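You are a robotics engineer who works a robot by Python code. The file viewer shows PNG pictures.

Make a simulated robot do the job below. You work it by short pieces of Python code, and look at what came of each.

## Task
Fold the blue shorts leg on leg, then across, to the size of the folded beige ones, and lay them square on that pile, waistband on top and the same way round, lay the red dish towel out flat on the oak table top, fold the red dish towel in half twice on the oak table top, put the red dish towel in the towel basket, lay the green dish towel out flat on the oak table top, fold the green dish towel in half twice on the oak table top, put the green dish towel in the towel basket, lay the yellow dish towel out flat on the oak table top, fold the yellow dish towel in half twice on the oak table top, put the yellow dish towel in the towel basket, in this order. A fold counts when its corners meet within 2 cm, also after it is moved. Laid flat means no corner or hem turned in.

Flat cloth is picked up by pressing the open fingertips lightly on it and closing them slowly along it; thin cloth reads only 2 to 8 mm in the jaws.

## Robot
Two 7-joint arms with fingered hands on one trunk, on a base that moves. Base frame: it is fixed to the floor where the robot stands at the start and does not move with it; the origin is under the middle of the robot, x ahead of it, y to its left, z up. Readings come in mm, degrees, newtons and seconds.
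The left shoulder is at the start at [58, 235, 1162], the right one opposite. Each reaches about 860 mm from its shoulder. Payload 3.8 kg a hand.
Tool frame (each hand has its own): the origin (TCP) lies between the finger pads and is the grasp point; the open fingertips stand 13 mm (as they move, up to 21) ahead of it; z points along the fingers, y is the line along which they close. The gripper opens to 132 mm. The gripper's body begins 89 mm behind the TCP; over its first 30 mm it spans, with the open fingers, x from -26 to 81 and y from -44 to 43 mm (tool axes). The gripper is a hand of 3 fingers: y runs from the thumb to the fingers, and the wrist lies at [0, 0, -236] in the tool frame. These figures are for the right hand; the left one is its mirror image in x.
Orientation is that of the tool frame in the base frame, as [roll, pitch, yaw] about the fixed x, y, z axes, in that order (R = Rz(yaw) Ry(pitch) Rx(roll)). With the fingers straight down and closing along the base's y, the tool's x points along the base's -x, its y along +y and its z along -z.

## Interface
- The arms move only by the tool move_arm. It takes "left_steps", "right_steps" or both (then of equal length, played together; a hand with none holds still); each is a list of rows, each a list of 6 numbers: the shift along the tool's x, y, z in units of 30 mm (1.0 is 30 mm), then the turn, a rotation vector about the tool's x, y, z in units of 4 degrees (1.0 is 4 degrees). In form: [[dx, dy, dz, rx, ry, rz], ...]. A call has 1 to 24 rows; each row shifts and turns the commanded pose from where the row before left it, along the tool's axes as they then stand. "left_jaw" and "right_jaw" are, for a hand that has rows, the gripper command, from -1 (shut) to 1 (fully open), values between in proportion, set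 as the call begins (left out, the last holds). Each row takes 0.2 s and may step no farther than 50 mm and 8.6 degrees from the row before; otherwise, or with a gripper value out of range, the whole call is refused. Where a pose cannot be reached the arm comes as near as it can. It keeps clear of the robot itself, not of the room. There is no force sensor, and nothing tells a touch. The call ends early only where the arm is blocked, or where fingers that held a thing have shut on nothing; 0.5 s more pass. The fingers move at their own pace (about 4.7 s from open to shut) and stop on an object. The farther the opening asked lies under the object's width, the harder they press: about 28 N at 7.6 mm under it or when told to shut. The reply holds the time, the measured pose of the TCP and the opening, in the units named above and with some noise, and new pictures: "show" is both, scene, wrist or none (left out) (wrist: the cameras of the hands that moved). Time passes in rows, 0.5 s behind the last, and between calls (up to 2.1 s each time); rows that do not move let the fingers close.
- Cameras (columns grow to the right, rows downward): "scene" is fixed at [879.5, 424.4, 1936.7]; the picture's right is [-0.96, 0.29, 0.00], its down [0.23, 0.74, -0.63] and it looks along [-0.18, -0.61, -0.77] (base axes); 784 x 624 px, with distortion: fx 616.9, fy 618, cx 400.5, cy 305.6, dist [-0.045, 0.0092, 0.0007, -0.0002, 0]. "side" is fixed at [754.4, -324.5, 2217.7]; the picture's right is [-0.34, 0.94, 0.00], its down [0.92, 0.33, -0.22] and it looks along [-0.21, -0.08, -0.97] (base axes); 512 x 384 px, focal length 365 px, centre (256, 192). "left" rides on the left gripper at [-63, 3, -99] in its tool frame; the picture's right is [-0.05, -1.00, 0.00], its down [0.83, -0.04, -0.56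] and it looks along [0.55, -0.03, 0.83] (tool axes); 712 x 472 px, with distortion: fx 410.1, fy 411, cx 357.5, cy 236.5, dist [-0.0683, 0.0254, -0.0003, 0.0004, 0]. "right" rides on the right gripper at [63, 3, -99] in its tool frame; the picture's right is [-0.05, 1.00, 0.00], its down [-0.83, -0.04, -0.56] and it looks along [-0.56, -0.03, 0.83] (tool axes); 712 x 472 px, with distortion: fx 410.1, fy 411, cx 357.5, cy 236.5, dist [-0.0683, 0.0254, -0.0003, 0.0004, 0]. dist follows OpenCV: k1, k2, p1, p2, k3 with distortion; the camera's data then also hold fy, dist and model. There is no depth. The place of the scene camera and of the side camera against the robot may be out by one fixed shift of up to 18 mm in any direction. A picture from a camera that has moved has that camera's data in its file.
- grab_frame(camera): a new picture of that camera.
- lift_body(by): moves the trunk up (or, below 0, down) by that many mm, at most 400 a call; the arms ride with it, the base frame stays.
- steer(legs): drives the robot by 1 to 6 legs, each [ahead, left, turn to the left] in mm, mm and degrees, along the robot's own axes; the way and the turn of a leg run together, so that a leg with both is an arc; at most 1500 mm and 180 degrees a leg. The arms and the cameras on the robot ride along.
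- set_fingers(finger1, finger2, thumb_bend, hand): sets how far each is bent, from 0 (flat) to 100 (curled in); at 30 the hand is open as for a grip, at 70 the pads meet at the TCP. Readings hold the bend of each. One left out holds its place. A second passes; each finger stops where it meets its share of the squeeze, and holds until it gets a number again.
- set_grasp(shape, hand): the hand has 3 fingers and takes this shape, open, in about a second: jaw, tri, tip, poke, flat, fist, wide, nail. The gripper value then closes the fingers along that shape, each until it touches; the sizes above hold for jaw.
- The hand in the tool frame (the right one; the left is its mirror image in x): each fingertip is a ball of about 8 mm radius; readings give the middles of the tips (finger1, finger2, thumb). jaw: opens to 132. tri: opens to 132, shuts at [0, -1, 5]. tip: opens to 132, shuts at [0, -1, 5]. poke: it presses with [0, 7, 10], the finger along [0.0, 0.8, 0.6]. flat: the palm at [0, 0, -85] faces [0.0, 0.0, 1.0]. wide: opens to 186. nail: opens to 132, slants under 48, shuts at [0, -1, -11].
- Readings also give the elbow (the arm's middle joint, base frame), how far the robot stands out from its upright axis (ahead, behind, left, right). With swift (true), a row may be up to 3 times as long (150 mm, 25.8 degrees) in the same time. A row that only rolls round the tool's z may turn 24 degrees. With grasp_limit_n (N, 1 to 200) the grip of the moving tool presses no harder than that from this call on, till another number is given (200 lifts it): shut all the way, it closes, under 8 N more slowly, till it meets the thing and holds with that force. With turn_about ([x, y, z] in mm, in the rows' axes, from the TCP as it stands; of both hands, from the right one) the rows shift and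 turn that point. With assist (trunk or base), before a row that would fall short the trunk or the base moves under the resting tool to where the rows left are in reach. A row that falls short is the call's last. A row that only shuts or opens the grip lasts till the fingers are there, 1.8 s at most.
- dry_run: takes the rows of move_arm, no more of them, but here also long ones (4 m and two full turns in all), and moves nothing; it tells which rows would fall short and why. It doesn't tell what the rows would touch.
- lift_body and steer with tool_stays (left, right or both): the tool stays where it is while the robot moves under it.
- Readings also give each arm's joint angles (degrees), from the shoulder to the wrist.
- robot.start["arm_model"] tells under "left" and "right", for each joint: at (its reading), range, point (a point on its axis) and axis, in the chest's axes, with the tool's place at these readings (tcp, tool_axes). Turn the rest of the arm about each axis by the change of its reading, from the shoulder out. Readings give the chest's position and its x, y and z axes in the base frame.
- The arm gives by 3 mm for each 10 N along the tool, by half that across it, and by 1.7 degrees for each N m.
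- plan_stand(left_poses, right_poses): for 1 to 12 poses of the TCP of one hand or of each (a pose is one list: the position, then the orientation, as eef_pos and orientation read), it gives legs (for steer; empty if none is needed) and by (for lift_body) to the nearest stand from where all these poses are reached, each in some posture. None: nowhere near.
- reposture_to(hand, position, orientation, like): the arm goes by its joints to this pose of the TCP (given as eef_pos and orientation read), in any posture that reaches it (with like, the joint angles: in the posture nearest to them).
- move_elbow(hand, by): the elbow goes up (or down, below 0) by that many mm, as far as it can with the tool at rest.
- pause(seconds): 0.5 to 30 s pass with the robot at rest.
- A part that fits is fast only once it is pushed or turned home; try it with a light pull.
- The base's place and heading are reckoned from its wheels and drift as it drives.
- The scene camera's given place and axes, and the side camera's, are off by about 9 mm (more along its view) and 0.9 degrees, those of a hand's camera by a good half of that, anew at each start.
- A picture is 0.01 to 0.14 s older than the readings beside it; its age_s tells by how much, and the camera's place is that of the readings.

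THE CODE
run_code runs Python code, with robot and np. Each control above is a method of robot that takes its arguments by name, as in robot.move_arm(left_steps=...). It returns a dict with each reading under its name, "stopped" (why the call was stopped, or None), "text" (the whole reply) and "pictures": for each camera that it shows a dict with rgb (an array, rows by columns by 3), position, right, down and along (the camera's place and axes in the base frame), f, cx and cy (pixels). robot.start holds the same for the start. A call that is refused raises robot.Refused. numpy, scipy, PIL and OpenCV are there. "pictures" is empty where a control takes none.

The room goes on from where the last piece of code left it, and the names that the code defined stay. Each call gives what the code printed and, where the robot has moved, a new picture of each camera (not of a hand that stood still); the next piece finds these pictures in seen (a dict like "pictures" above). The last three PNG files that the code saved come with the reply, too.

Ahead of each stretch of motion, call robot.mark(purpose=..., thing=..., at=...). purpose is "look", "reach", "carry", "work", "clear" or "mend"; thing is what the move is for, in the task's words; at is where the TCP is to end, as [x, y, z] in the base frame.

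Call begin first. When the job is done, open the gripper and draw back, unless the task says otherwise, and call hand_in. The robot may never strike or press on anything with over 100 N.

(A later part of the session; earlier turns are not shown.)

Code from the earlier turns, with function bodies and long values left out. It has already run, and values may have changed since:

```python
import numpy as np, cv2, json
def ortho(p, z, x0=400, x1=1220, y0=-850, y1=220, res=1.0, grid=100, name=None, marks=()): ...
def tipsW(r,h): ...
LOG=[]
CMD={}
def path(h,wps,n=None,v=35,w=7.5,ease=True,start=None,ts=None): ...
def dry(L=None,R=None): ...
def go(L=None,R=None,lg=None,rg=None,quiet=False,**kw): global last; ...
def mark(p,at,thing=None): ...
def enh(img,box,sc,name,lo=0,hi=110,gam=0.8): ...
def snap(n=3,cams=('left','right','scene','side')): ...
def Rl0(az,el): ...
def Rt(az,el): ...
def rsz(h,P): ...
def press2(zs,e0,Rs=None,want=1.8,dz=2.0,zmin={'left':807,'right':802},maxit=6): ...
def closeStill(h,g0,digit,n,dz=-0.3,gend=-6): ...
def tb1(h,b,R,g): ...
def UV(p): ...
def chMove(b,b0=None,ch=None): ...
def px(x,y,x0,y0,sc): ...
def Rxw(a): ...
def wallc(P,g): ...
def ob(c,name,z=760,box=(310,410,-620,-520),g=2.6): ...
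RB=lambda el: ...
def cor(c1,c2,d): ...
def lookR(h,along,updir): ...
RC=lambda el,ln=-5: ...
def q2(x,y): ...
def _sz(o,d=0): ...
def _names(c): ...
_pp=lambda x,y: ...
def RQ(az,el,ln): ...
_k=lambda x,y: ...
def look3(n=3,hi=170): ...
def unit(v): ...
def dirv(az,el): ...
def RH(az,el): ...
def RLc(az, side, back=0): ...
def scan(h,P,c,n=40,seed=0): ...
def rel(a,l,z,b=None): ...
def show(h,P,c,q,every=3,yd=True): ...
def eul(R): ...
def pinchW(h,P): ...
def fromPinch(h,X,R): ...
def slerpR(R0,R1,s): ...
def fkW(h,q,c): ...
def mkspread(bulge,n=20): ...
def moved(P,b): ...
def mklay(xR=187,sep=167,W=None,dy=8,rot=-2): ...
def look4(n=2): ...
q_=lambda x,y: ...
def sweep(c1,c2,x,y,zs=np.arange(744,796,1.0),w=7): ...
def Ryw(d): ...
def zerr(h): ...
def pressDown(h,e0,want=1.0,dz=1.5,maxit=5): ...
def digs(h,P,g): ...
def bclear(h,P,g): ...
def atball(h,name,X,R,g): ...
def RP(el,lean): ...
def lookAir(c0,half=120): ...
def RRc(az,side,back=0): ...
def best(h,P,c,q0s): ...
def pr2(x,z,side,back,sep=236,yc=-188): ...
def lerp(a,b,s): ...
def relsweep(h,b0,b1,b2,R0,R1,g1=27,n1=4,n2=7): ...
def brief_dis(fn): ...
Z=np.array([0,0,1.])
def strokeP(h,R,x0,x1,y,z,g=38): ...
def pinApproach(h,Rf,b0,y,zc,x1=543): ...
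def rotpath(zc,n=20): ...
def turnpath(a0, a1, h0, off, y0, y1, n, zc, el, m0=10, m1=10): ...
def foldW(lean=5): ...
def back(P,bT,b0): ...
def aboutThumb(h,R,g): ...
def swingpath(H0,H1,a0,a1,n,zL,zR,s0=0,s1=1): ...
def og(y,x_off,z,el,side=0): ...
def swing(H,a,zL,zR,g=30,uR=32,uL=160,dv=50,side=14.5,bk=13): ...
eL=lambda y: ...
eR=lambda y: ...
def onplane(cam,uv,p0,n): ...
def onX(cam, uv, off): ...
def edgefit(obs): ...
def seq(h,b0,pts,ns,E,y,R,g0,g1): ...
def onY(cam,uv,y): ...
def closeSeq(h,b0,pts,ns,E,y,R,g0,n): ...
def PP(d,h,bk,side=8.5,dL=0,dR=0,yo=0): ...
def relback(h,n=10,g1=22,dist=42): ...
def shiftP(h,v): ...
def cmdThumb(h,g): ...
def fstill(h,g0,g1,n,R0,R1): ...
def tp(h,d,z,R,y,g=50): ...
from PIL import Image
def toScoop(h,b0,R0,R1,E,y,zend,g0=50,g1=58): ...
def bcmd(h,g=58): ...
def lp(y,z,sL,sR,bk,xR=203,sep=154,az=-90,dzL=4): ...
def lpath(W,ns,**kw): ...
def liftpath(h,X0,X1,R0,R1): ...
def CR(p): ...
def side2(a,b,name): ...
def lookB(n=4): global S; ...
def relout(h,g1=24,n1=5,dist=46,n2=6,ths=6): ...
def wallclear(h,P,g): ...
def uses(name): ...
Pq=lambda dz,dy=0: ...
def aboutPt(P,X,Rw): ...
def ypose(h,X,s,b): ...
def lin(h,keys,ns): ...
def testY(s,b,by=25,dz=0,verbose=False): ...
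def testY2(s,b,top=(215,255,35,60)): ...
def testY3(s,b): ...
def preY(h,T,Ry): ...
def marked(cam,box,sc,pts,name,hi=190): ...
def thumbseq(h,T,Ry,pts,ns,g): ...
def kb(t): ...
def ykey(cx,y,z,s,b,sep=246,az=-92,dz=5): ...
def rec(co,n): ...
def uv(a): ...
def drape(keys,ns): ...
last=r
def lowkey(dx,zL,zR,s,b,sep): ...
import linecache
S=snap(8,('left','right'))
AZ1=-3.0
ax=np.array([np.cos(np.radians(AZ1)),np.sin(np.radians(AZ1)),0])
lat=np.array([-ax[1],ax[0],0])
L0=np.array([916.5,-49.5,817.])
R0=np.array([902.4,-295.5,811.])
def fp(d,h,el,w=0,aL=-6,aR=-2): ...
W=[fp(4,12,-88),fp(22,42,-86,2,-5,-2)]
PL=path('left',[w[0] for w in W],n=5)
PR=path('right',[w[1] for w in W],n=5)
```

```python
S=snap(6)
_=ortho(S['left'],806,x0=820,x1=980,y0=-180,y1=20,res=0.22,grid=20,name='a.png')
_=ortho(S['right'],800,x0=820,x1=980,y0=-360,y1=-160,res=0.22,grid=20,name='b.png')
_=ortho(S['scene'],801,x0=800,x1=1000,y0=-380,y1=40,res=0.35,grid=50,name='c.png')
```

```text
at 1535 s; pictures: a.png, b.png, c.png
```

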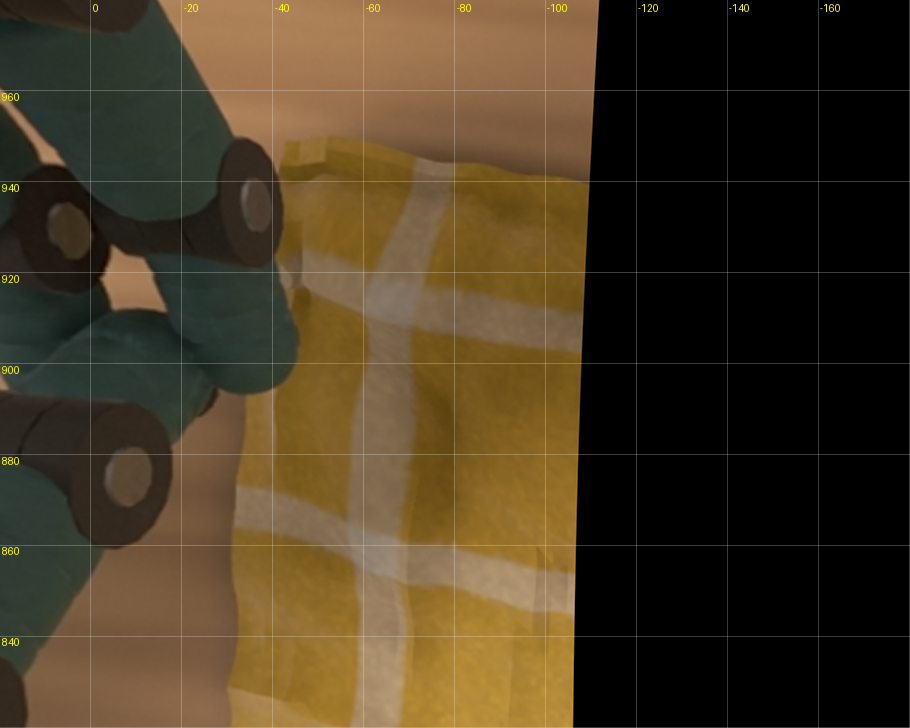

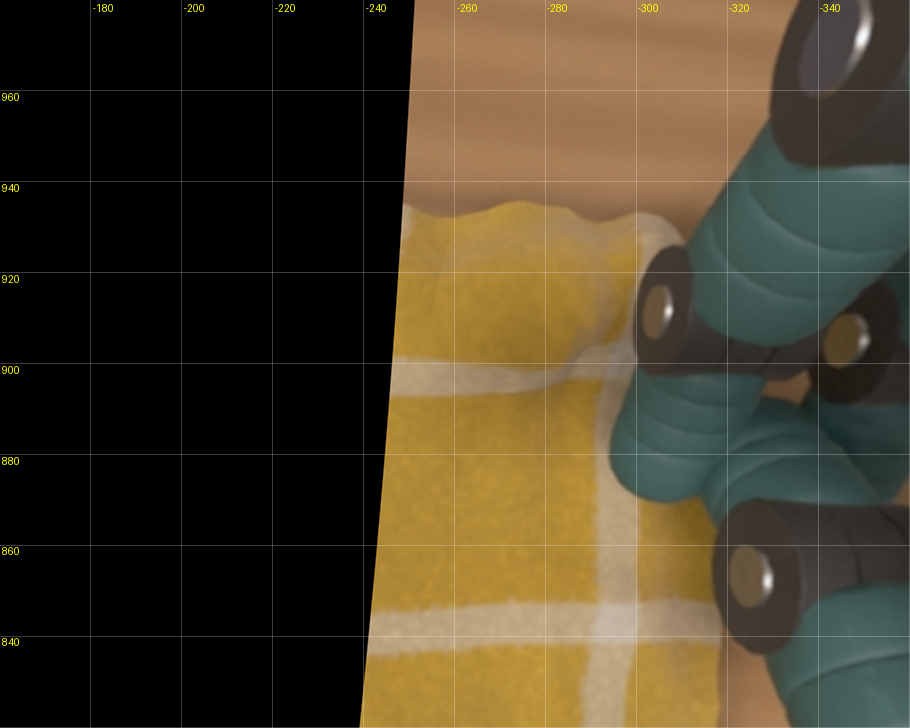

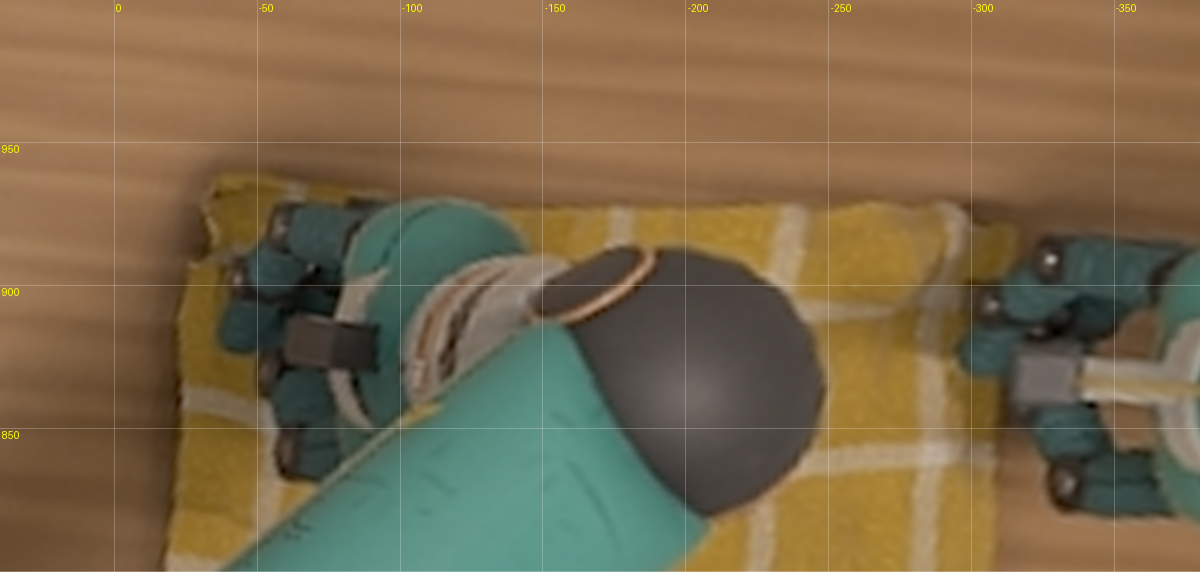

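```python
for i_,r_ in enumerate(LOG):
    p_=r_['left_eef_pos']; q_=r_['right_eef_pos']
    if r_['left_finger_gap']<3 and r_['right_finger_gap']<3 and p_[2]<930 and p_[0]>500 and r_['t']>250:
        print(i_,r_['t'],p_,q_,np.round(r_['left_orientation']),np.array(r_['left_fingertips'])[:,1:].round(1).tolist(),np.array(r_['right_fingertips'])[:,1:].round(1).tolist())
ks=[k for k in linecache.cache if k.startswith('code') and 'closeStill(' in ''.join(linecache.cache[k][2])]
print(ks)
```

```text
63 288.1 [1020.8, -85.3, 846.4] [1058.6, -185.9, 818.7] [-160.   -2.  -96.] [[2.8, 4.0], [3.5, 4.7], [-5.6, 3.4]] [[8.1, 5.7], [0.0, 3.8], [-2.1, 3.1]]
64 290.2 [1020.9, -85.3, 846.6] [1065.2, -234.1, 842.4] [-160.   -2.  -96.] [[2.8, 4.0], [3.5, 4.7], [-5.6, 3.4]] [[8.1, 5.7], [0.0, 3.8], [-2.1, 3.1]]
65 291.4 [1020.8, -85.5, 846.3] [1065.4, -232.5, 821.6] [-160.   -2.  -96.] [[2.8, 4.0], [3.5, 4.7], [-5.6, 3.4]] [[8.1, 5.7], [0.0, 3.8], [-2.1, 3.1]]
141 548.9 [729.4, 11.9, 922.0] [737.2, -230.8, 924.2] [136.   0.  76.] [[4.0, 5.8], [3.5, 5.0], [-0.9, 3.1]] [[2.4, 3.7], [6.7, 6.7], [-4.1, 4.4]]
142 550.9 [643.0, 13.6, 834.5] [628.3, -233.8, 834.0] [146.   0.  78.] [[4.0, 5.8], [5.1, 4.8], [-0.9, 3.1]] [[2.4, 3.7], [6.7, 6.7], [-4.1, 4.4]]
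143 552.1 [619.4, 18.1, 834.5] [602.4, -236.0, 832.8] [150.   0.  78.] [[4.0, 5.8], [4.3, 4.5], [-0.9, 3.1]] [[2.4, 3.7], [6.7, 6.7], [-5.0, 4.6]]
149 568.0 [773.2, 21.4, 816.5] [772.2, -222.1, 811.3] [179.   0.  90.] [[3.9, 6.8], [4.3, 4.8], [-10.0, 4.9]] [[5.4, 6.4], [6.9, 6.6], [-7.6, 4.7]]
152 573.8 [769.3, 21.8, 816.8] [775.3, -221.2, 811.9] [179.   0.  90.] [[4.8, 6.6], [6.4, 5.3], [-9.4, 4.8]] [[5.5, 5.8], [6.7, 6.1], [-8.2, 5.1]]
154 583.7 [600.8, 22.5, 826.2] [600.5, -221.2, 821.7] [150.   0.  90.] [[4.8, 6.6], [6.4, 5.3], [-7.9, 5.1]] [[5.5, 5.8], [6.7, 6.1], [-8.2, 5.1]]
168 621.5 [711.9, -81.6, 817.2] [577.3, -113.9, 812.3] [-180.    0. -167.] [[8.6, 4.7], [8.3, 6.2], [-2.9, 3.8]] [[13.4, 5.5], [7.0, 5.4], [-6.5, 2.4]]
170 630.5 [727.9, -136.9, 824.6] [593.4, -170.2, 821.1] [ 160.   -0. -166.] [[8.6, 4.7], [8.0, 5.3], [-2.9, 3.8]] [[12.6, 4.1], [7.9, 5.6], [-4.8, 3.3]]
196 715.1 [520.2, 48.8, 837.4] [492.5, -215.8, 830.9] [-140.   -0.  -98.] [[0.1, 3.5], [2.2, 5.1], [2.9, 2.6]] [[3.2, 5.4], [1.0, 3.7], [-0.3, 1.6]]
197 720.9 [562.3, 53.0, 828.4] [526.1, -210.7, 823.0] [-140.    0.  -99.] [[0.1, 3.5], [2.2, 5.1], [2.9, 2.6]] [[3.2, 5.4], [1.0, 3.7], [-0.3, 1.6]]
198 722.7 [520.6, 59.1, 827.5] [482.9, -204.4, 822.3] [-141.   -0.  -99.] [[0.1, 3.5], [2.2, 5.1], [2.9, 2.6]] [[3.2, 5.4], [1.0, 3.7], [-0.3, 1.6]]
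199 728.1 [544.5, 56.0, 827.1] [509.9, -208.3, 821.6] [-141.    0.  -99.] [[0.1, 3.5], [2.2, 5.1], [2.9, 2.6]] [[3.2, 5.4], [1.0, 3.7], [-0.3, 1.6]]
212 759.1 [617.1, -235.7, 817.6] [457.8, -187.9, 802.1] [ 180.    0. -105.] [[6.9, 5.1], [9.3, 3.2], [-2.2, 3.1]] [[5.1, 6.3], [3.9, 6.3], [-6.6, 4.8]]
213 762.0 [647.8, -129.4, 908.2] [492.7, -82.9, 901.9] [-180.   -0.  165.] [[-5.0, 1.3], [9.3, 3.2], [0.9, 1.3]] [[2.1, 5.8], [3.9, 6.3], [-6.0, 3.6]]
214 764.8 [673.6, -41.1, 834.9] [521.6, 3.8, 826.9] [180.   0.  76.] [[-5.0, 1.3], [10.2, 3.9], [2.4, 0.9]] [[0.6, 4.8], [3.9, 6.3], [-6.0, 3.6]]
215 766.3 [680.5, -18.2, 831.9] [526.9, 20.9, 825.2] [180.   0.  76.] [[-5.0, 1.3], [10.2, 3.9], [2.4, 0.9]] [[0.6, 4.8], [3.9, 6.3], [-6.0, 3.6]]
244 871.2 [670.2, 16.3, 862.6] [659.5, -200.1, 862.8] [-118.    0. -176.] [[3.0, 6.1], [4.5, 5.5], [-3.5, 3.1]] [[0.7, 4.9], [-0.4, 4.7], [-6.6, 3.6]]
245 873.9 [888.4, -0.1, 859.9] [876.5, -216.8, 860.4] [-118.   -0. -176.] [[3.0, 6.1], [4.5, 5.5], [-3.5, 3.1]] [[0.7, 4.9], [-4.6, 1.8], [-6.6, 2.5]]
246 876.4 [903.9, 0.5, 830.0] [882.4, -218.3, 816.1] [-130.    0. -179.] [[3.0, 6.1], [3.0, 4.0], [-3.5, 3.1]] [[0.7, 4.9], [-4.6, 1.8], [-6.6, 2.5]]
250 887.3 [902.7, 17.5, 815.8] [871.0, -227.4, 811.9] [178.  -0.  85.] [[3.2, 5.6], [4.4, 5.6], [-4.6, 4.3]] [[7.1, 6.3], [6.6, 6.5], [-6.8, 4.9]]
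251 889.4 [811.0, 26.1, 901.9] [778.7, -219.0, 899.5] [174.  -0.  85.] [[3.2, 5.6], [4.4, 5.6], [-5.6, 2.6]] [[5.9, 6.5], [6.6, 6.5], [-7.1, 3.7]]
252 891.5 [678.7, 40.0, 901.0] [647.5, -205.6, 899.0] [174.  -0.  85.] [[3.2, 5.6], [4.4, 5.6], [-5.6, 2.6]] [[5.9, 6.5], [6.6, 6.5], [-7.1, 3.7]]
253 893.6 [593.8, 49.3, 833.6] [554.4, -195.7, 829.4] [148.   0.  85.] [[2.5, 4.7], [3.3, 5.4], [-4.5, 4.5]] [[5.9, 6.5], [6.6, 6.5], [-7.1, 3.7]]
254 894.8 [560.6, 53.2, 825.2] [517.4, -191.8, 821.2] [148.   0.  85.] [[2.5, 4.7], [3.3, 5.4], [-4.5, 4.5]] [[5.9, 6.5], [6.6, 6.5], [-7.1, 3.7]]
263 922.4 [611.6, -225.5, 817.1] [462.2, -179.8, 799.0] [ 178.   -0. -106.] [[1.8, 4.7], [4.2, 5.2], [-8.4, 4.9]] [[7.0, 6.2], [5.9, 6.2], [-6.1, 4.2]]
264 924.1 [620.3, -202.1, 847.0] [470.7, -155.5, 833.9] [ 180.    0. -151.] [[1.2, 4.2], [4.2, 5.2], [-7.6, 5.3]] [[7.0, 6.2], [5.9, 6.2], [-6.1, 4.2]]
265 926.7 [664.1, -72.7, 878.7] [516.9, -24.1, 871.0] [-180.   -0.  134.] [[1.2, 4.2], [4.2, 5.2], [-7.4, 4.6]] [[5.8, 7.6], [4.4, 5.5], [-6.1, 4.2]]
266 929.2 [679.2, -31.8, 834.8] [531.3, 18.6, 826.5] [180.   0.  74.] [[-8.1, 1.5], [5.6, 4.7], [-5.4, 4.2]] [[5.8, 7.6], [6.0, 6.3], [-6.1, 4.2]]
267 930.4 [690.5, -6.5, 828.9] [539.4, 39.5, 824.4] [-180.    0.   74.] [[-8.1, 1.5], [5.6, 4.7], [-5.4, 4.2]] [[5.8, 7.6], [6.0, 6.3], [-6.1, 4.2]]
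306 1254.6 [644.6, -63.4, 871.2] [630.7, -310.4, 871.5] [146.  15.  77.] [[1.8, 6.0], [0.1, 4.0], [-3.2, 2.6]] [[3.9, 6.0], [3.6, 6.0], [-3.5, 3.7]]
307 1256.7 [867.2, -78.1, 870.4] [851.2, -324.9, 870.2] [147.  15.  77.] [[1.8, 6.0], [0.1, 4.0], [-3.2, 2.6]] [[3.9, 6.0], [3.6, 6.0], [-3.5, 3.7]]
308 1259.4 [866.9, -78.7, 870.5] [851.3, -325.6, 870.5] [147.  15.  77.] [[1.8, 6.0], [0.1, 4.0], [-3.2, 2.6]] [[3.9, 6.0], [3.6, 6.0], [-3.5, 3.7]]
309 1261.4 [887.9, -76.6, 825.3] [882.3, -321.2, 822.8] [177.   8.  88.] [[1.8, 6.0], [0.1, 4.0], [-3.2, 2.6]] [[3.9, 6.0], [3.6, 6.0], [-1.7, 3.1]]
312 1271.0 [886.9, -78.7, 817.1] [892.4, -326.7, 809.8] [178.   0.  92.] [[5.5, 5.9], [3.5, 6.2], [-4.6, 4.4]] [[6.3, 5.6], [6.8, 6.0], [-8.2, 4.0]]
313 1273.3 [794.5, -81.6, 905.7] [799.9, -329.7, 899.5] [168.  -0.  92.] [[3.4, 5.2], [3.5, 6.2], [-4.6, 4.4]] [[6.3, 5.6], [6.8, 6.0], [-7.0, 3.5]]
314 1277.7 [788.4, -79.1, 905.4] [795.6, -327.3, 899.6] [168.  -0.  92.] [[3.4, 5.2], [3.5, 6.2], [-4.6, 4.4]] [[6.3, 5.6], [6.8, 6.0], [-7.0, 3.5]]
315 1280.0 [611.6, -87.1, 879.8] [617.2, -334.5, 873.3] [156.   0.  92.] [[3.4, 5.2], [3.5, 6.2], [-4.6, 4.4]] [[6.3, 5.6], [6.8, 6.0], [-7.0, 3.5]]
316 1281.6 [551.5, -82.6, 832.4] [548.0, -335.3, 827.2] [148.   0.  91.] [[3.4, 5.2], [3.5, 6.2], [-4.6, 4.4]] [[6.3, 5.6], [6.8, 6.0], [-7.0, 3.5]]
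319 1290.9 [534.7, -100.5, 821.1] [534.2, -318.5, 817.5] [-176.   -0.   94.] [[5.2, 4.7], [3.5, 5.2], [-5.2, 2.5]] [[4.8, 4.9], [5.0, 4.9], [-3.4, 2.2]]
326 1311.9 [755.3, -266.9, 816.7] [603.9, -314.0, 812.0] [178.   7.  17.] [[0.9, 4.3], [-0.1, 3.5], [0.5, 1.6]] [[3.1, 5.5], [5.2, 6.8], [-5.5, 4.4]]
341 1355.8 [552.8, 60.6, 848.6] [539.6, -94.1, 839.6] [130.   6.  80.] [[3.9, 5.2], [5.1, 6.2], [-4.2, 3.9]] [[3.4, 6.0], [6.3, 6.0], [-4.2, 3.5]]
342 1359.0 [512.1, 61.9, 823.2] [498.5, -93.0, 813.8] [122.   4.  80.] [[3.9, 5.2], [3.9, 6.7], [-4.2, 3.9]] [[3.4, 6.0], [6.3, 6.0], [-4.1, 4.9]]
343 1361.6 [522.5, 61.1, 823.5] [510.9, -93.5, 813.8] [122.   5.  80.] [[3.9, 5.2], [3.9, 6.7], [-4.2, 3.9]] [[3.4, 6.0], [6.3, 6.0], [-4.1, 4.9]]
386 1514.5 [625.3, -33.4, 876.3] [610.5, -282.7, 870.9] [147.  14.  78.] [[1.5, 5.8], [1.2, 5.0], [-7.4, 3.0]] [[0.9, 4.4], [2.7, 7.4], [-4.9, 4.3]]
387 1517.3 [623.5, -34.9, 875.7] [608.0, -284.7, 870.5] [147.  14.  78.] [[1.5, 5.8], [1.2, 5.0], [-7.4, 3.0]] [[0.9, 4.4], [2.7, 7.4], [-4.9, 4.3]]
388 1519.2 [825.2, -48.0, 875.5] [809.0, -297.1, 870.3] [147.  14.  78.] [[1.5, 5.8], [1.2, 5.0], [-7.4, 3.0]] [[0.9, 4.4], [2.7, 7.4], [-4.9, 4.3]]
389 1520.5 [864.3, -51.1, 875.0] [847.5, -300.6, 869.7] [147.  14.  78.] [[1.5, 5.8], [1.2, 5.0], [-7.4, 3.0]] [[0.9, 4.4], [2.7, 7.4], [-4.9, 4.3]]
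390 1522.6 [904.8, -50.1, 826.6] [889.5, -306.3, 823.4] [176.   8.  86.] [[1.5, 5.8], [1.2, 5.0], [-6.3, 3.4]] [[2.1, 3.5], [2.5, 5.7], [-3.6, 3.0]]
392 1532.3 [916.1, -50.2, 816.9] [902.4, -294.6, 811.4] [178.   0.  84.] [[8.6, 5.8], [-2.8, 3.2], [-3.0, 4.0]] [[1.8, 4.8], [4.2, 5.5], [-3.7, 3.5]]
['code496', 'code554', 'code578', 'code599', 'code715', 'code737', 'code872', 'code876']
at 1535 s; pictures: none, as the robot has not moved
```

```python
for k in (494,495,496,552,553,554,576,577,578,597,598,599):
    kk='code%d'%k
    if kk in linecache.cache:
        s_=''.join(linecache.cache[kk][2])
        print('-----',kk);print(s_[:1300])
for i_ in (148,149,151,152,249,250,311,312,391,392):
    r_=LOG[i_]; print(i_,r_['t'],r_['left_eef_pos'],r_['right_eef_pos'],r_['left_finger_gap'],r_['right_finger_gap'],tipsW(r_,'left').round(1).tolist(),tipsW(r_,'right').round(1).tolist())
```

```text
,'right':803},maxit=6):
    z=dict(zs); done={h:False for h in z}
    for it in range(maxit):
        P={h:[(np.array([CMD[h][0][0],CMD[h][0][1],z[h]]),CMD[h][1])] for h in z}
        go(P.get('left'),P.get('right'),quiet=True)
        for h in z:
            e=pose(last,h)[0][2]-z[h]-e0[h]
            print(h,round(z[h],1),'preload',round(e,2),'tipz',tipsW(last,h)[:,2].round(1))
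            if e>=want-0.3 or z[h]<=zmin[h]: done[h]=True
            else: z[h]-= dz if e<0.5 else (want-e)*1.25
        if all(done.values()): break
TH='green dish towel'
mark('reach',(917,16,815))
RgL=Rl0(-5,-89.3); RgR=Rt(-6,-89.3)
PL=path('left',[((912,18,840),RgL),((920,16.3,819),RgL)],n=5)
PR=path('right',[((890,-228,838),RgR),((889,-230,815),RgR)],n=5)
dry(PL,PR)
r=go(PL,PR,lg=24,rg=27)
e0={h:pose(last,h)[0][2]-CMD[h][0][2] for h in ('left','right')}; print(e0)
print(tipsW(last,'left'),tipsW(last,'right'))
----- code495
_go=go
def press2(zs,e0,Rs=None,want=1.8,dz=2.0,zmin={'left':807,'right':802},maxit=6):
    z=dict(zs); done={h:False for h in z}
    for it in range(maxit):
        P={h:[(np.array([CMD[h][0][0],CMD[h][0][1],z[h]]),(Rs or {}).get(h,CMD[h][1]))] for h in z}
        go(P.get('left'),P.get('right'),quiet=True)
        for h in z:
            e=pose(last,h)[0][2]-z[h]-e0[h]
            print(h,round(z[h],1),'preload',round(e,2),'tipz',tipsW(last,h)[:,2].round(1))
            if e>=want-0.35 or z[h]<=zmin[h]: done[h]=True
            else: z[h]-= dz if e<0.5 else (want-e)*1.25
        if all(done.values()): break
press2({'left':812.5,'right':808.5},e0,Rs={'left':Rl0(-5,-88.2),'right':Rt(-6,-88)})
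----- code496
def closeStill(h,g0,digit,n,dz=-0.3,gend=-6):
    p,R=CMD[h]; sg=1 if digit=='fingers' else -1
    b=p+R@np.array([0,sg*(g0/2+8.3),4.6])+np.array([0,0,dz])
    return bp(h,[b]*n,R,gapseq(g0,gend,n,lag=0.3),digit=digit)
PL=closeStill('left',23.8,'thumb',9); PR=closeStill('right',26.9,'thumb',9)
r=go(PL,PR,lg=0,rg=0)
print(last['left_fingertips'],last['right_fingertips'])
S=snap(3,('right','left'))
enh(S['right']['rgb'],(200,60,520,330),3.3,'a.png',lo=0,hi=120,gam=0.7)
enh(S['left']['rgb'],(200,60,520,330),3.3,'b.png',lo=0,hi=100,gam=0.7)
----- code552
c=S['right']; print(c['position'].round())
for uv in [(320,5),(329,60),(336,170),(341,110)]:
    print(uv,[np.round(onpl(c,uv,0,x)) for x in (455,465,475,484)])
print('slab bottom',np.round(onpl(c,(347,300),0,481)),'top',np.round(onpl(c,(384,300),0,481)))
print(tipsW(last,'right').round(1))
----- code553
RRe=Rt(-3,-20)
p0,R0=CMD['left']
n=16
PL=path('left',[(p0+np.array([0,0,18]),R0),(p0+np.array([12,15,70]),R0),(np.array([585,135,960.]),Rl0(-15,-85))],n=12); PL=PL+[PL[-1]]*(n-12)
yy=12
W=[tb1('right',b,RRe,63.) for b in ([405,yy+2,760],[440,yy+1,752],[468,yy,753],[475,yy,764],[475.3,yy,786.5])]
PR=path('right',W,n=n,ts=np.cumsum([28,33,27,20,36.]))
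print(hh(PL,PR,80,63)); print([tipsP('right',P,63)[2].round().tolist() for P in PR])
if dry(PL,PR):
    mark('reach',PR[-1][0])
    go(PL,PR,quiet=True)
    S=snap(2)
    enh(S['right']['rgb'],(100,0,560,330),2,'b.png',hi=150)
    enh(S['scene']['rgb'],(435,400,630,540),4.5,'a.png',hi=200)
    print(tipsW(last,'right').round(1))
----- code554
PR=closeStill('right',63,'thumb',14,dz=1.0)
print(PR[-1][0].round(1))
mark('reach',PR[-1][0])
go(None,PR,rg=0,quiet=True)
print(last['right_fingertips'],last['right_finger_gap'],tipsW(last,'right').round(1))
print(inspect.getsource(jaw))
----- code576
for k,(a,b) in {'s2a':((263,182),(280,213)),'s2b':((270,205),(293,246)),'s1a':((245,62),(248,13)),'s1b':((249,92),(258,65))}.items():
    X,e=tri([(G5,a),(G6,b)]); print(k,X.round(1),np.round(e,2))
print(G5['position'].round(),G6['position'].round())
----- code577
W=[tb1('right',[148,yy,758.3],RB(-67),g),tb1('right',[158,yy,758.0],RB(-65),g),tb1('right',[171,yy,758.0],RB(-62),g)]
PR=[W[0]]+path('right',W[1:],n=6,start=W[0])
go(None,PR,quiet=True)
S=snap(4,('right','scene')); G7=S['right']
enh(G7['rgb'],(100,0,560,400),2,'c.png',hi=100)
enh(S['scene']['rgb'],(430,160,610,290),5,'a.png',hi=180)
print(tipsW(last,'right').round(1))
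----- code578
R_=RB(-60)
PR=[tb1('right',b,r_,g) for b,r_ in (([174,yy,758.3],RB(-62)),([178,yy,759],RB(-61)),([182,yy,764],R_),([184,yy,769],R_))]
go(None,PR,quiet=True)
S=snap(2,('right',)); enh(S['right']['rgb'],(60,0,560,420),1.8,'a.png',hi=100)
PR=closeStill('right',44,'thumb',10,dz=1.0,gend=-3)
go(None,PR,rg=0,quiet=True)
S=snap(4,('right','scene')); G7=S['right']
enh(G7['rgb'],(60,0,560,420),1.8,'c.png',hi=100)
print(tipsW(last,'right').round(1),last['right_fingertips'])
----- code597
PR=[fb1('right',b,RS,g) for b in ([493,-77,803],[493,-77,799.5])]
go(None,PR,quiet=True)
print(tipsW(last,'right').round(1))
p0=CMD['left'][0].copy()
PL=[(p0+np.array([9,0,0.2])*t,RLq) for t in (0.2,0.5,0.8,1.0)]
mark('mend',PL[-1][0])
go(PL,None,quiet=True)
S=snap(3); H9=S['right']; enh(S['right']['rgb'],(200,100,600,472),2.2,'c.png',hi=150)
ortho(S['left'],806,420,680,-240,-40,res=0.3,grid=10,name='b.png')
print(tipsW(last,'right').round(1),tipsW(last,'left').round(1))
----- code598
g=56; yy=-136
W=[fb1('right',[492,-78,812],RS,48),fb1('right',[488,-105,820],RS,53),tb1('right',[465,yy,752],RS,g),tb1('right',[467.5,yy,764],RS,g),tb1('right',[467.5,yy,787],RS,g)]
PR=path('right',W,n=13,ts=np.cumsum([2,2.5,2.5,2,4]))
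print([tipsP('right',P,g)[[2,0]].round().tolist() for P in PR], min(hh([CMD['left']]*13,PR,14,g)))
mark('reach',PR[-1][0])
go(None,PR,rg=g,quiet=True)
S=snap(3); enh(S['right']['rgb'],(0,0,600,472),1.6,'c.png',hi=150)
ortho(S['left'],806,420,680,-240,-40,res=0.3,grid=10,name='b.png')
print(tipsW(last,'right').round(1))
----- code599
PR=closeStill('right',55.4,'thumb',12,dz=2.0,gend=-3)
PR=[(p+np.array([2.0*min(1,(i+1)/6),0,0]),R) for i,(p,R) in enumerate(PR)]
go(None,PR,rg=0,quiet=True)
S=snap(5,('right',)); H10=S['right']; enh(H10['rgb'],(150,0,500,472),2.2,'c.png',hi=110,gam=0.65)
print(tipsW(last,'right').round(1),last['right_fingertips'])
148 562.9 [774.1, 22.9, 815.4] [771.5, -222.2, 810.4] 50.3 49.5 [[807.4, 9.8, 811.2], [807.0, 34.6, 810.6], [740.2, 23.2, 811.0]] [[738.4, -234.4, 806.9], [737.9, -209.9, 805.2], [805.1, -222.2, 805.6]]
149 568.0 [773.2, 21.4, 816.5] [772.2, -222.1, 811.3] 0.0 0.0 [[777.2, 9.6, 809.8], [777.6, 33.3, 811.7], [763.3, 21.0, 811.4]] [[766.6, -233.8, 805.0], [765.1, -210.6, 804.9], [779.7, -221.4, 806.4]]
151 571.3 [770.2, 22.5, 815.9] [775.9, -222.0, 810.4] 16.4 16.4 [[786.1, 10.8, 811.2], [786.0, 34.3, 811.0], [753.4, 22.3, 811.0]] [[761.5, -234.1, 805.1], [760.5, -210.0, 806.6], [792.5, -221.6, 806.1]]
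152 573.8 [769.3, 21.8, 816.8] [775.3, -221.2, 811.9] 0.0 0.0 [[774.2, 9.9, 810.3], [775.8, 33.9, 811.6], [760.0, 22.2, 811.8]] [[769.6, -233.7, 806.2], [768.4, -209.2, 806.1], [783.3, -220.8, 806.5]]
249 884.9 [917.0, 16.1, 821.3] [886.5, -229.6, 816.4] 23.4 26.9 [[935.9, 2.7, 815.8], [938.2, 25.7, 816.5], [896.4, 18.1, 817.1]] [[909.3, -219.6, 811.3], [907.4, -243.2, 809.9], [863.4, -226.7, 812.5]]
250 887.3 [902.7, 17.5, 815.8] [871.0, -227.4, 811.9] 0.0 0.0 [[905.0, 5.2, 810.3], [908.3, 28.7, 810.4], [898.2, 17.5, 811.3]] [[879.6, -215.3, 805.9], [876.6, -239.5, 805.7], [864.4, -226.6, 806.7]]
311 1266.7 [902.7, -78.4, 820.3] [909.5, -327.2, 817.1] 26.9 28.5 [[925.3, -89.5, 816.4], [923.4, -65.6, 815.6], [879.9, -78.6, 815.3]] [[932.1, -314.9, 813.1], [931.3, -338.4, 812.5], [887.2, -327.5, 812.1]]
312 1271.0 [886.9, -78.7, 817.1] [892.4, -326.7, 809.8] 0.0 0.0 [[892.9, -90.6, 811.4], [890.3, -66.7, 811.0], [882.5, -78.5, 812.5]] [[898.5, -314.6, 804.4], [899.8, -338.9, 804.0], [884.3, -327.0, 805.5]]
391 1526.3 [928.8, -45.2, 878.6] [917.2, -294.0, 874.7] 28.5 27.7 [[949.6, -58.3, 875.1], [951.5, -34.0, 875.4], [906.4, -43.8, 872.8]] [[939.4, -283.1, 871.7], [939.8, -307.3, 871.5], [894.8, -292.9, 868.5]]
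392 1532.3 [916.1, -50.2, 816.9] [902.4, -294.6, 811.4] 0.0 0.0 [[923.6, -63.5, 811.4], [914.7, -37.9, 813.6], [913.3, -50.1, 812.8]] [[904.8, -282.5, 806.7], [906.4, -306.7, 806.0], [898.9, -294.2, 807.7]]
at 1535 s; pictures: none, as the robot has not moved
```

```python
RLv=Rl0(-6,-89.2); RRv=Rt(-3,-89.5); G1=34
tLy=np.array([893,-57.,0]); tRy=np.array([878,-298,0])
PL=path('left',[tb1('left',tLy+Z*836,RLv,G1)],n=8)
PR=path('right',[tb1('right',tRy+Z*832,RRv,G1)],n=8)
mark('mend',tb1('right',tRy+Z*806,RRv,G1)[0])
go(PL,PR,lg=G1,rg=G1,quiet=True)
print(tipsW(last,'left').round(1),tipsW(last,'right').round(1))
```

```text
err left [-1.3  0.1  0.5] [ 0.1 -0.2 -0.2] gap 34.7 tipz [836.  837.4 837. ]
  err right [-1.1  0.7  0.4] [ 0.1 -0.2  0.1] gap 32.8 tipz [831.8 832.  833. ]
[[941.1 -74.4 836. ]
 [942.9 -50.2 837.4]
 [891.1 -56.8 837. ]] [[ 928.8 -288.1  831.8]
 [ 926.4 -312.1  832. ]
 [ 875.9 -297.2  833. ]]
at 1537 s; pictures: scene, right, left, side
```

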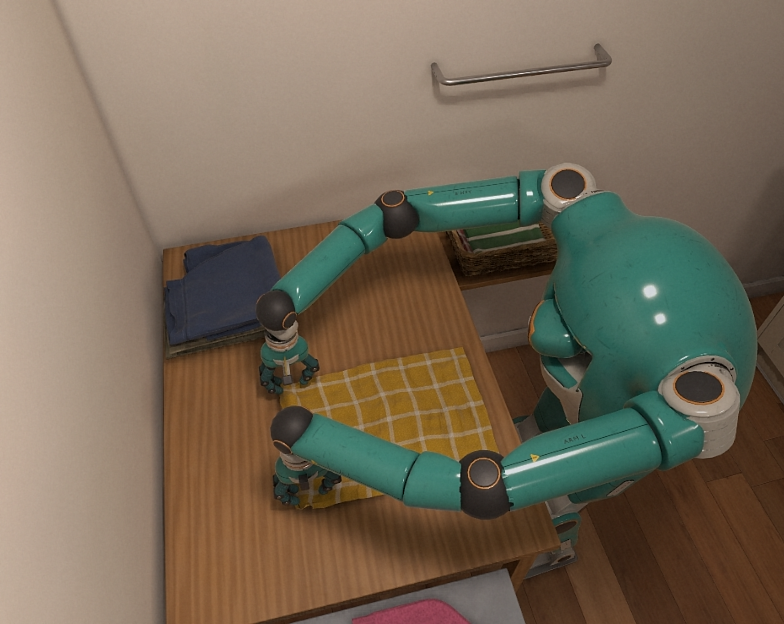

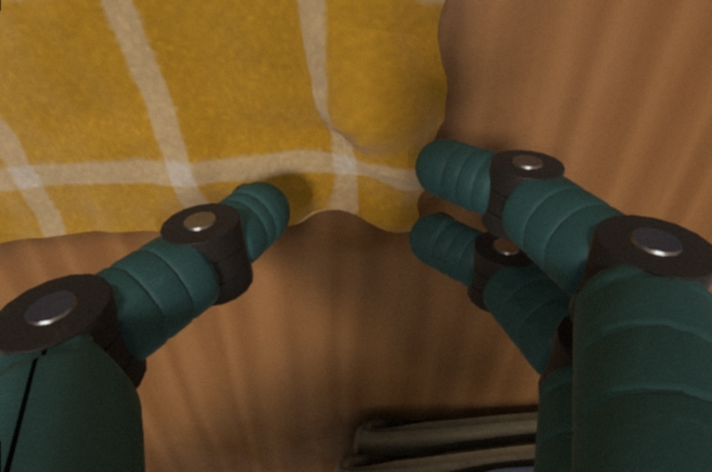

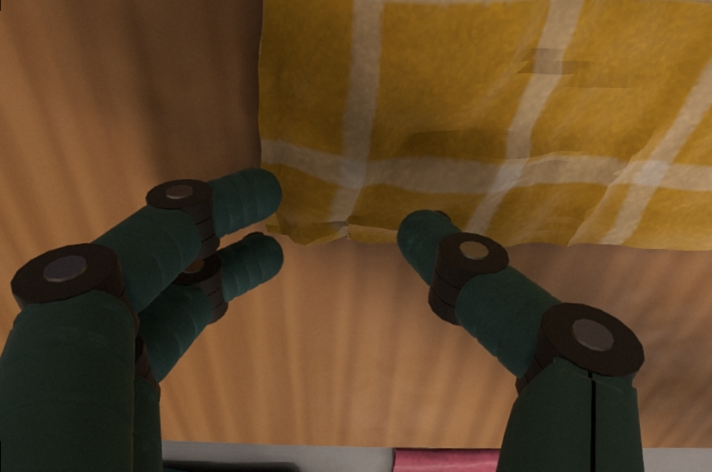

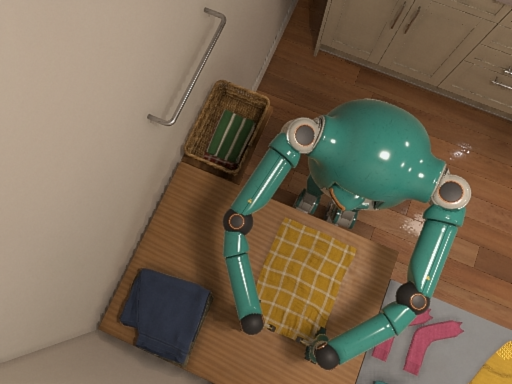

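```python
S1y=S
S=snap(6,('left','right'))
_=ortho(S['left'],806,x0=820,x1=980,y0=-130,y1=0,res=0.18,grid=20,name='a.png',marks=tipsW(last,'left'))
_=ortho(S['right'],800,x0=820,x1=980,y0=-360,y1=-230,res=0.18,grid=20,name='b.png',marks=tipsW(last,'right'))
Image.fromarray(np.hstack([S['left']['rgb'],S['right']['rgb']]).astype('u1')).save('c.png')
```

```text
at 1537 s; pictures: a.png, b.png, c.png
```

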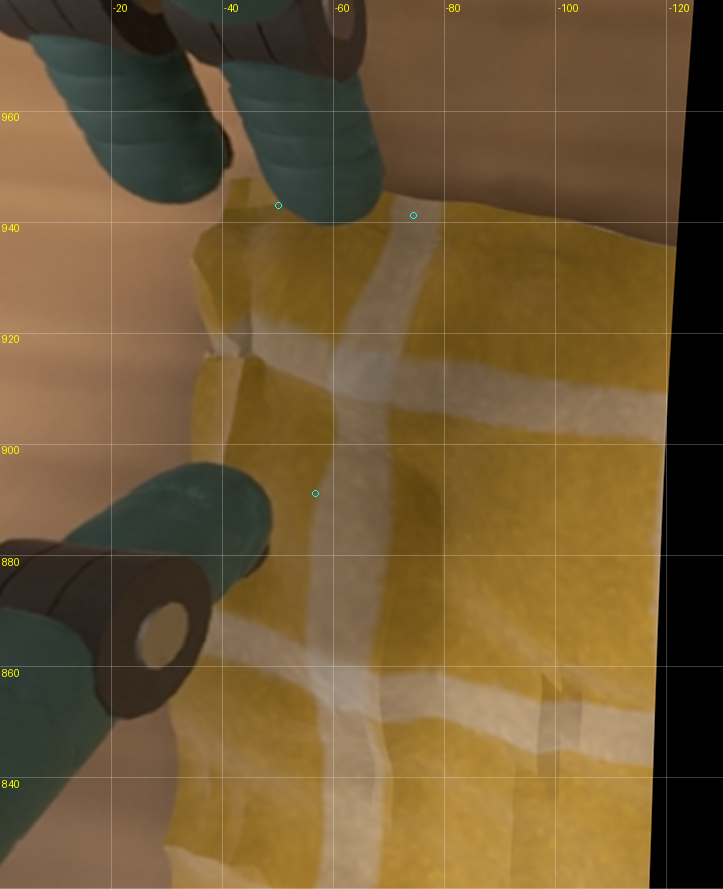

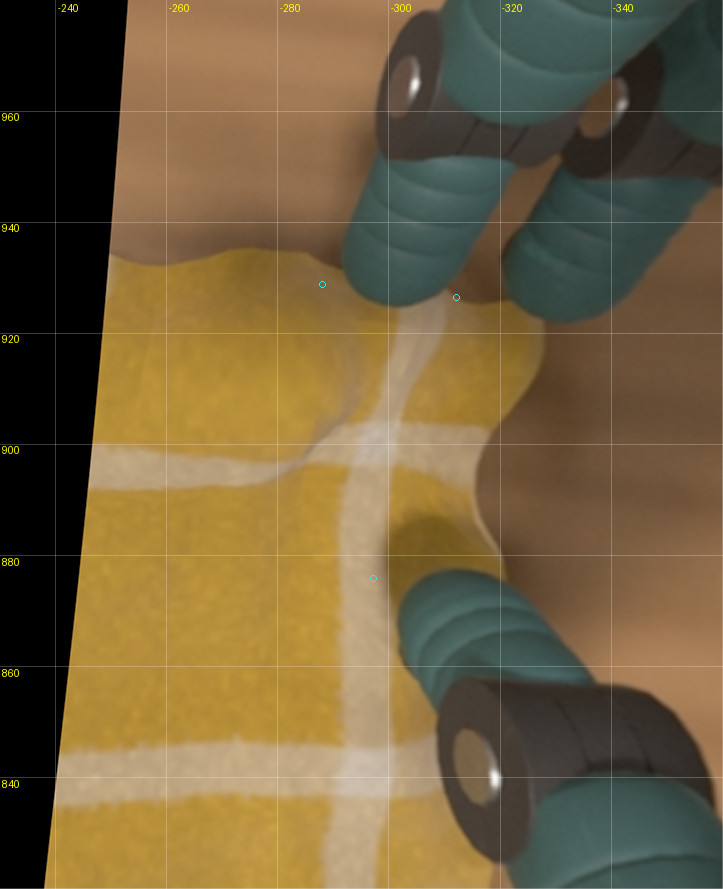

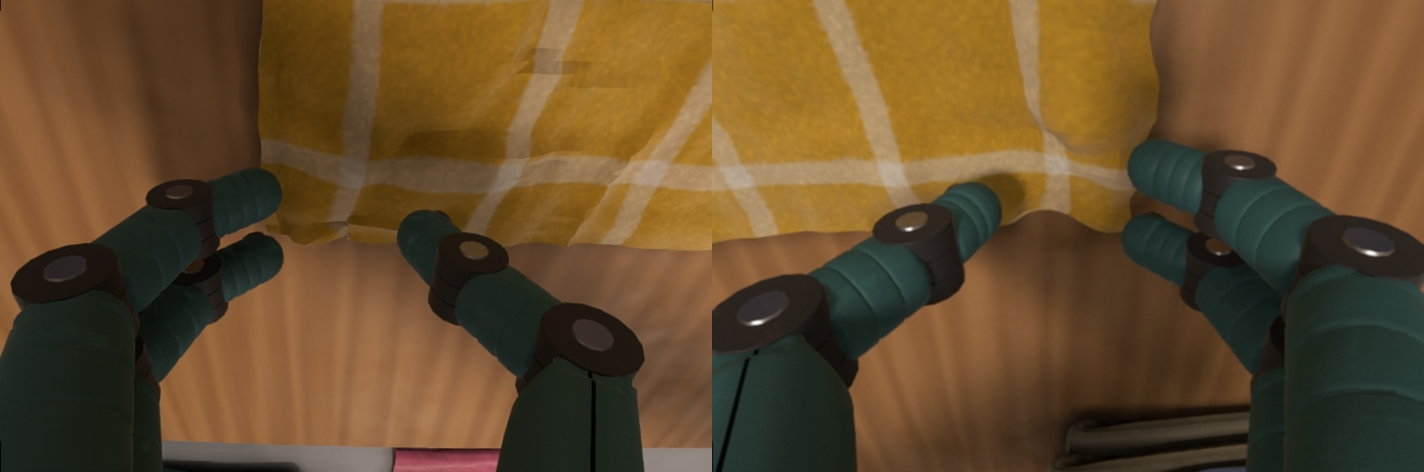

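```python
RLv=Rl0(-7,-89.0); RRv=Rt(-7,-89.0)
tLy=np.array([890.5,-59.5,0]); tRy=np.array([873.5,-294.5,0])
PL=path('left',[tb1('left',tLy+Z*815,RLv,G1)],n=3)
PR=path('right',[tb1('right',tRy+Z*810,RRv,G1)],n=3)
go(PL,PR,quiet=True)
e0={h:zerr(h) for h in('left','right')}; print(e0)
zs={'left':CMD['left'][0][2]-6,'right':CMD['right'][0][2]-6}
press2(zs,e0,Rs={'left':RLv,'right':RRv},want=2.0,dz=1.5)
print(tipsW(last,'left').round(1),tipsW(last,'right').round(1))
print(last['left_fingertips'],last['right_fingertips'])
```

```text
err left [-0.5  0.2  0.5] [ 0.1 -0.   0.1] gap 34.3 tipz [815.  816.4 816. ]
  err right [-0.7 -0.3  1. ] [ 0.   0.  -0.1] gap 32.8 tipz [810.8 810.9 811.6]
{'left': np.float64(0.45915471941736996), 'right': np.float64(0.95915471941737)}
  err left [-1.3 -0.1  2.1] [ 0.1 -0.1  0.1] gap 34.3 tipz [811.4 812.  811.6]
  err right [-0.8  0.2  2.3] [ 0.1 -0.   0. ] gap 33.1 tipz [806.1 806.2 806.9]
left 814.0 preload 1.6 tipz [811.4 812.  811.6]
right 809.0 preload 1.3 tipz [806.1 806.2 806.9]
  err left [-1.5 -0.   2.8] [ 0.1 -0.   0.1] gap 33.1 tipz [811.5 812.2 811.8]
  err right [-1.2  0.3  2.8] [0.1 0.1 0. ] gap 33.1 tipz [805.7 805.9 806.7]
left 813.5 preload 2.3 tipz [811.5 812.2 811.8]
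right 808.2 preload 1.88 tipz [805.7 805.9 806.7]
[[939.  -76.9 811.5]
 [940.3 -53.6 812.2]
 [888.3 -59.6 811.8]] [[ 924.7 -288.8  805.7]
 [ 920.6 -312.5  805.9]
 [ 871.3 -294.   806.7]]
[[-11.2, 26.4, 5.2], [12.1, 24.9, 4.6], [-0.1, -25.9, 4.0]] [[11.8, 26.1, 5.7], [-12.3, 24.9, 5.5], [0.1, -26.3, 3.9]]
at 1539 s; pictures: scene, right, left, side
```

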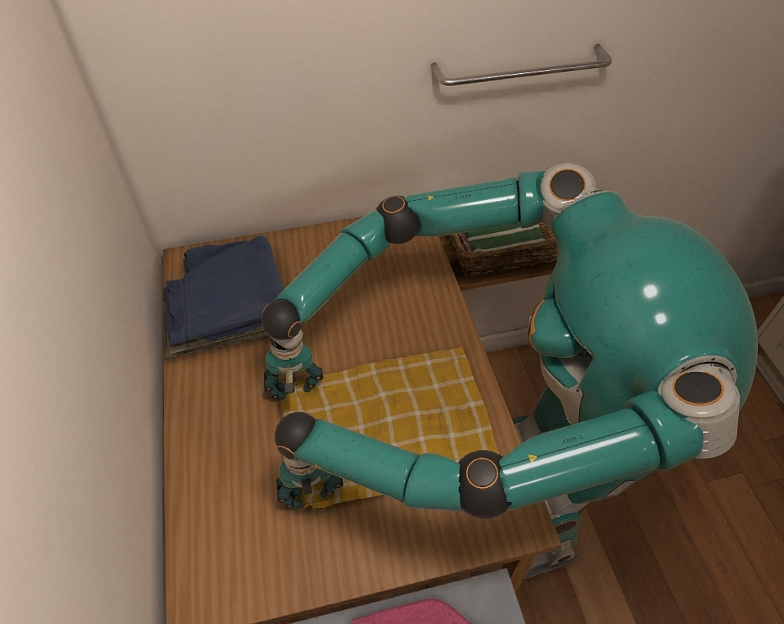

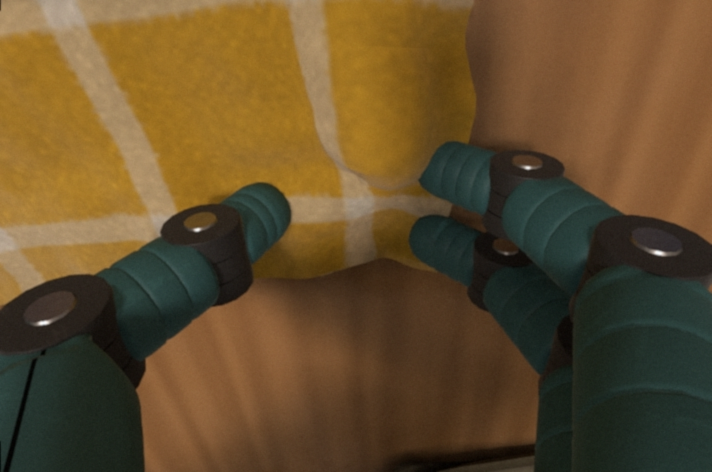

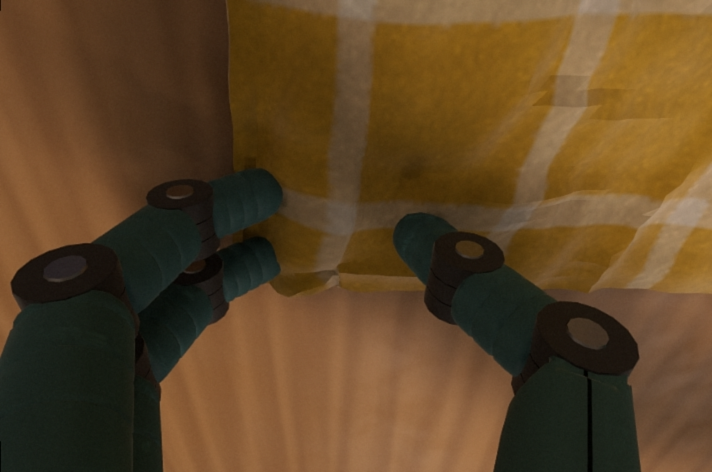

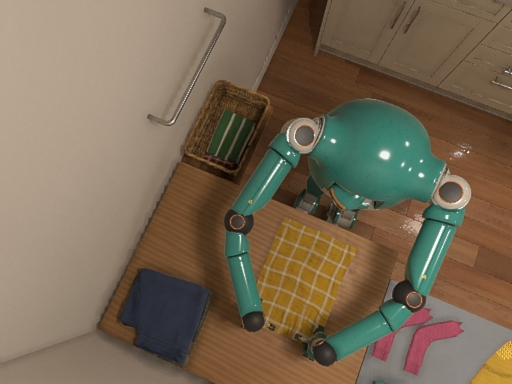

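```python
PL=closeStill('left',34,'thumb',10,dz=0.4); PR=closeStill('right',34,'thumb',10,dz=0.0)
go(PL,PR,lg=-8,rg=-8)
print(last['left_fingertips'],last['right_fingertips'])
print(tipsW(last,'left').round(1),tipsW(last,'right').round(1))
```

```text
t 1541.1 stopped None base [282.7, -106.9, -3.0] chest [297.0, -104.8, 1147.5] trunk [-442.0, 39.0]
  left [894.8, -60.6, 817.0] [178.7, 0.0, 83.2] gap 0.0 q [ 92.  29. -72.  55.  81. -82.  42.] el [ 673.  141. 1095.]
  right [878.3, -294.4, 811.9] [178.8, -0.1, 83.0] gap 0.0 q [ 89.  40. -72.  64.  82. -80.  46.] el [ 627. -455. 1096.]
  err left [-0.9 -0.5  3.4] [-0.  -0.3  0.2] gap 0.0 tipz [811.4 812.6 813.5]
  err right [-0.4  0.7  4.1] [ 0.1 -0.2 -0. ] gap 0.0 tipz [805.4 805.5 806.4]
[[-11.9, 5.7, 5.7], [11.2, 4.5, 4.5], [-0.9, -7.7, 3.3]] [[11.4, 7.3, 6.7], [-11.8, 5.0, 6.5], [0.0, -10.3, 5.3]]
[[899.2 -73.1 811.4]
 [900.7 -50.  812.6]
 [887.1 -60.6 813.5]] [[ 887.1 -284.   805.4]
 [ 882.  -306.7  805.5]
 [ 868.2 -293.1  806.4]]
at 1541 s; pictures: scene, right, left, side
```

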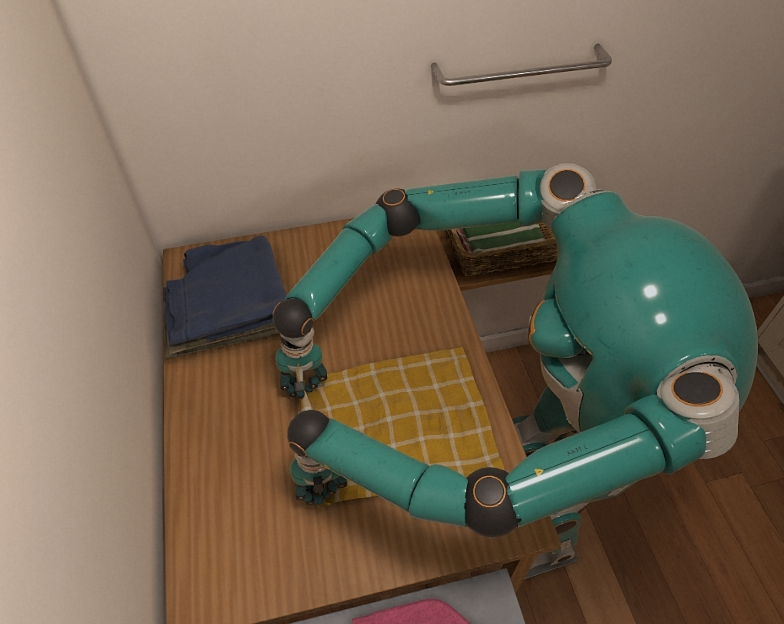

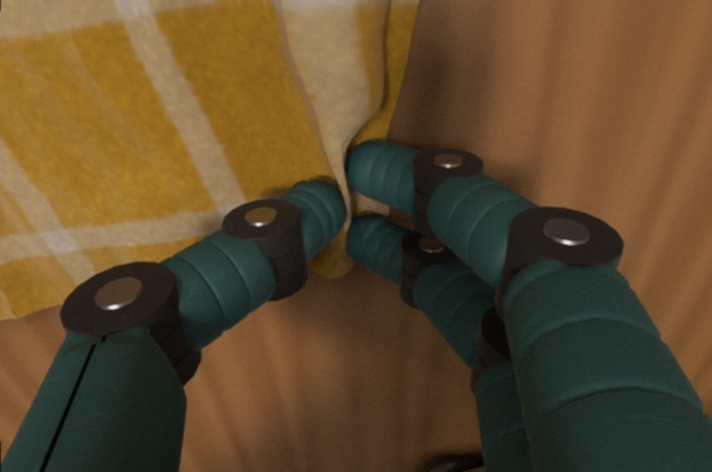

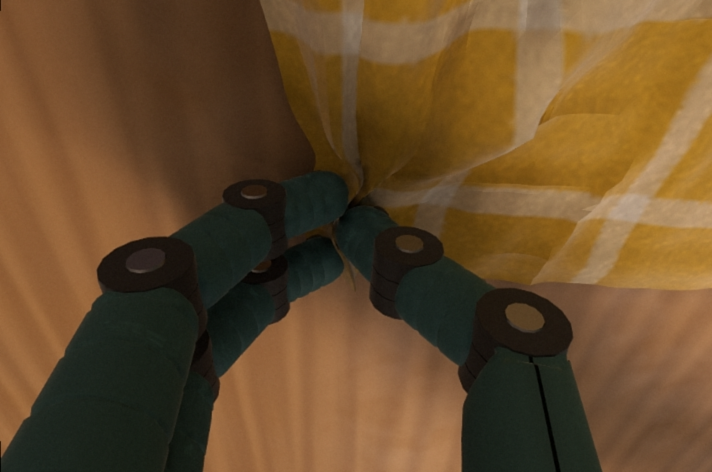

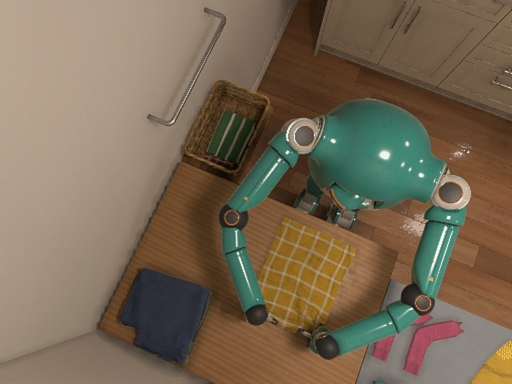

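```python
L0=np.array([894.8,-60.6,817.]); R0=np.array([878.3,-294.4,811.5])
def fp(d,h,el,w=0,aL=-3.5,aR=-3.5): return (L0-ax*d+Z*h+lat*w/2,Rl0(aL,el)),(R0-ax*d+Z*h-lat*w/2,Rt(aR,el))
W=[fp(4,12,-89,0,-6.5,-6.5),fp(22,42,-87,2,-5,-5),fp(55,70,-83,3),fp(90,84,-78,3)]
PL=path('left',[w[0] for w in W],n=9); PR=path('right',[w[1] for w in W],n=9)
print(rsz('left',PL))
if dry(PL,PR):
    mark('work',PR[-1][0])
    go(PL,PR)
    print(last['left_fingertips'],last['right_fingertips'])
```

```text
([8, 16, 17, 16, 17, 17, 16, 17, 8], [0.3, 0.8, 1.2, 1.3, 1.6, 1.6, 2.0, 2.2, 1.1])
every row is in reach
t 1543.4 stopped None base [282.7, -106.9, -3.0] chest [297.8, -104.9, 1146.7] trunk [-442.0, 39.0]
  left [803.2, -54.2, 901.5] [167.8, 0.2, 86.5] gap 0.0 q [ 94.  47. -70. 102.  75. -86.  75.] el [ 661.  234. 1138.]
  right [787.2, -290.8, 896.4] [168.0, 0.0, 86.6] gap 0.0 q [ 90.  60. -70. 108.  76. -82.  69.] el [ 584. -544. 1145.]
  err left [-1.8  0.2  0.5] [-0.2 -0.2  0. ] gap 0.0 tipz [897.3 898.  896.6]
  err right [-1.1  0.4  0.9] [-0.   0.   0.1] gap 0.0 tipz [891.4 891.1 889.1]
[[-12.3, 2.7, 4.9], [11.2, 4.5, 4.5], [-0.2, -6.8, 3.5]] [[11.4, 7.3, 6.7], [-11.8, 5.0, 6.5], [0.0, -10.3, 5.3]]
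at 1543 s; pictures: scene, right, left, side
```

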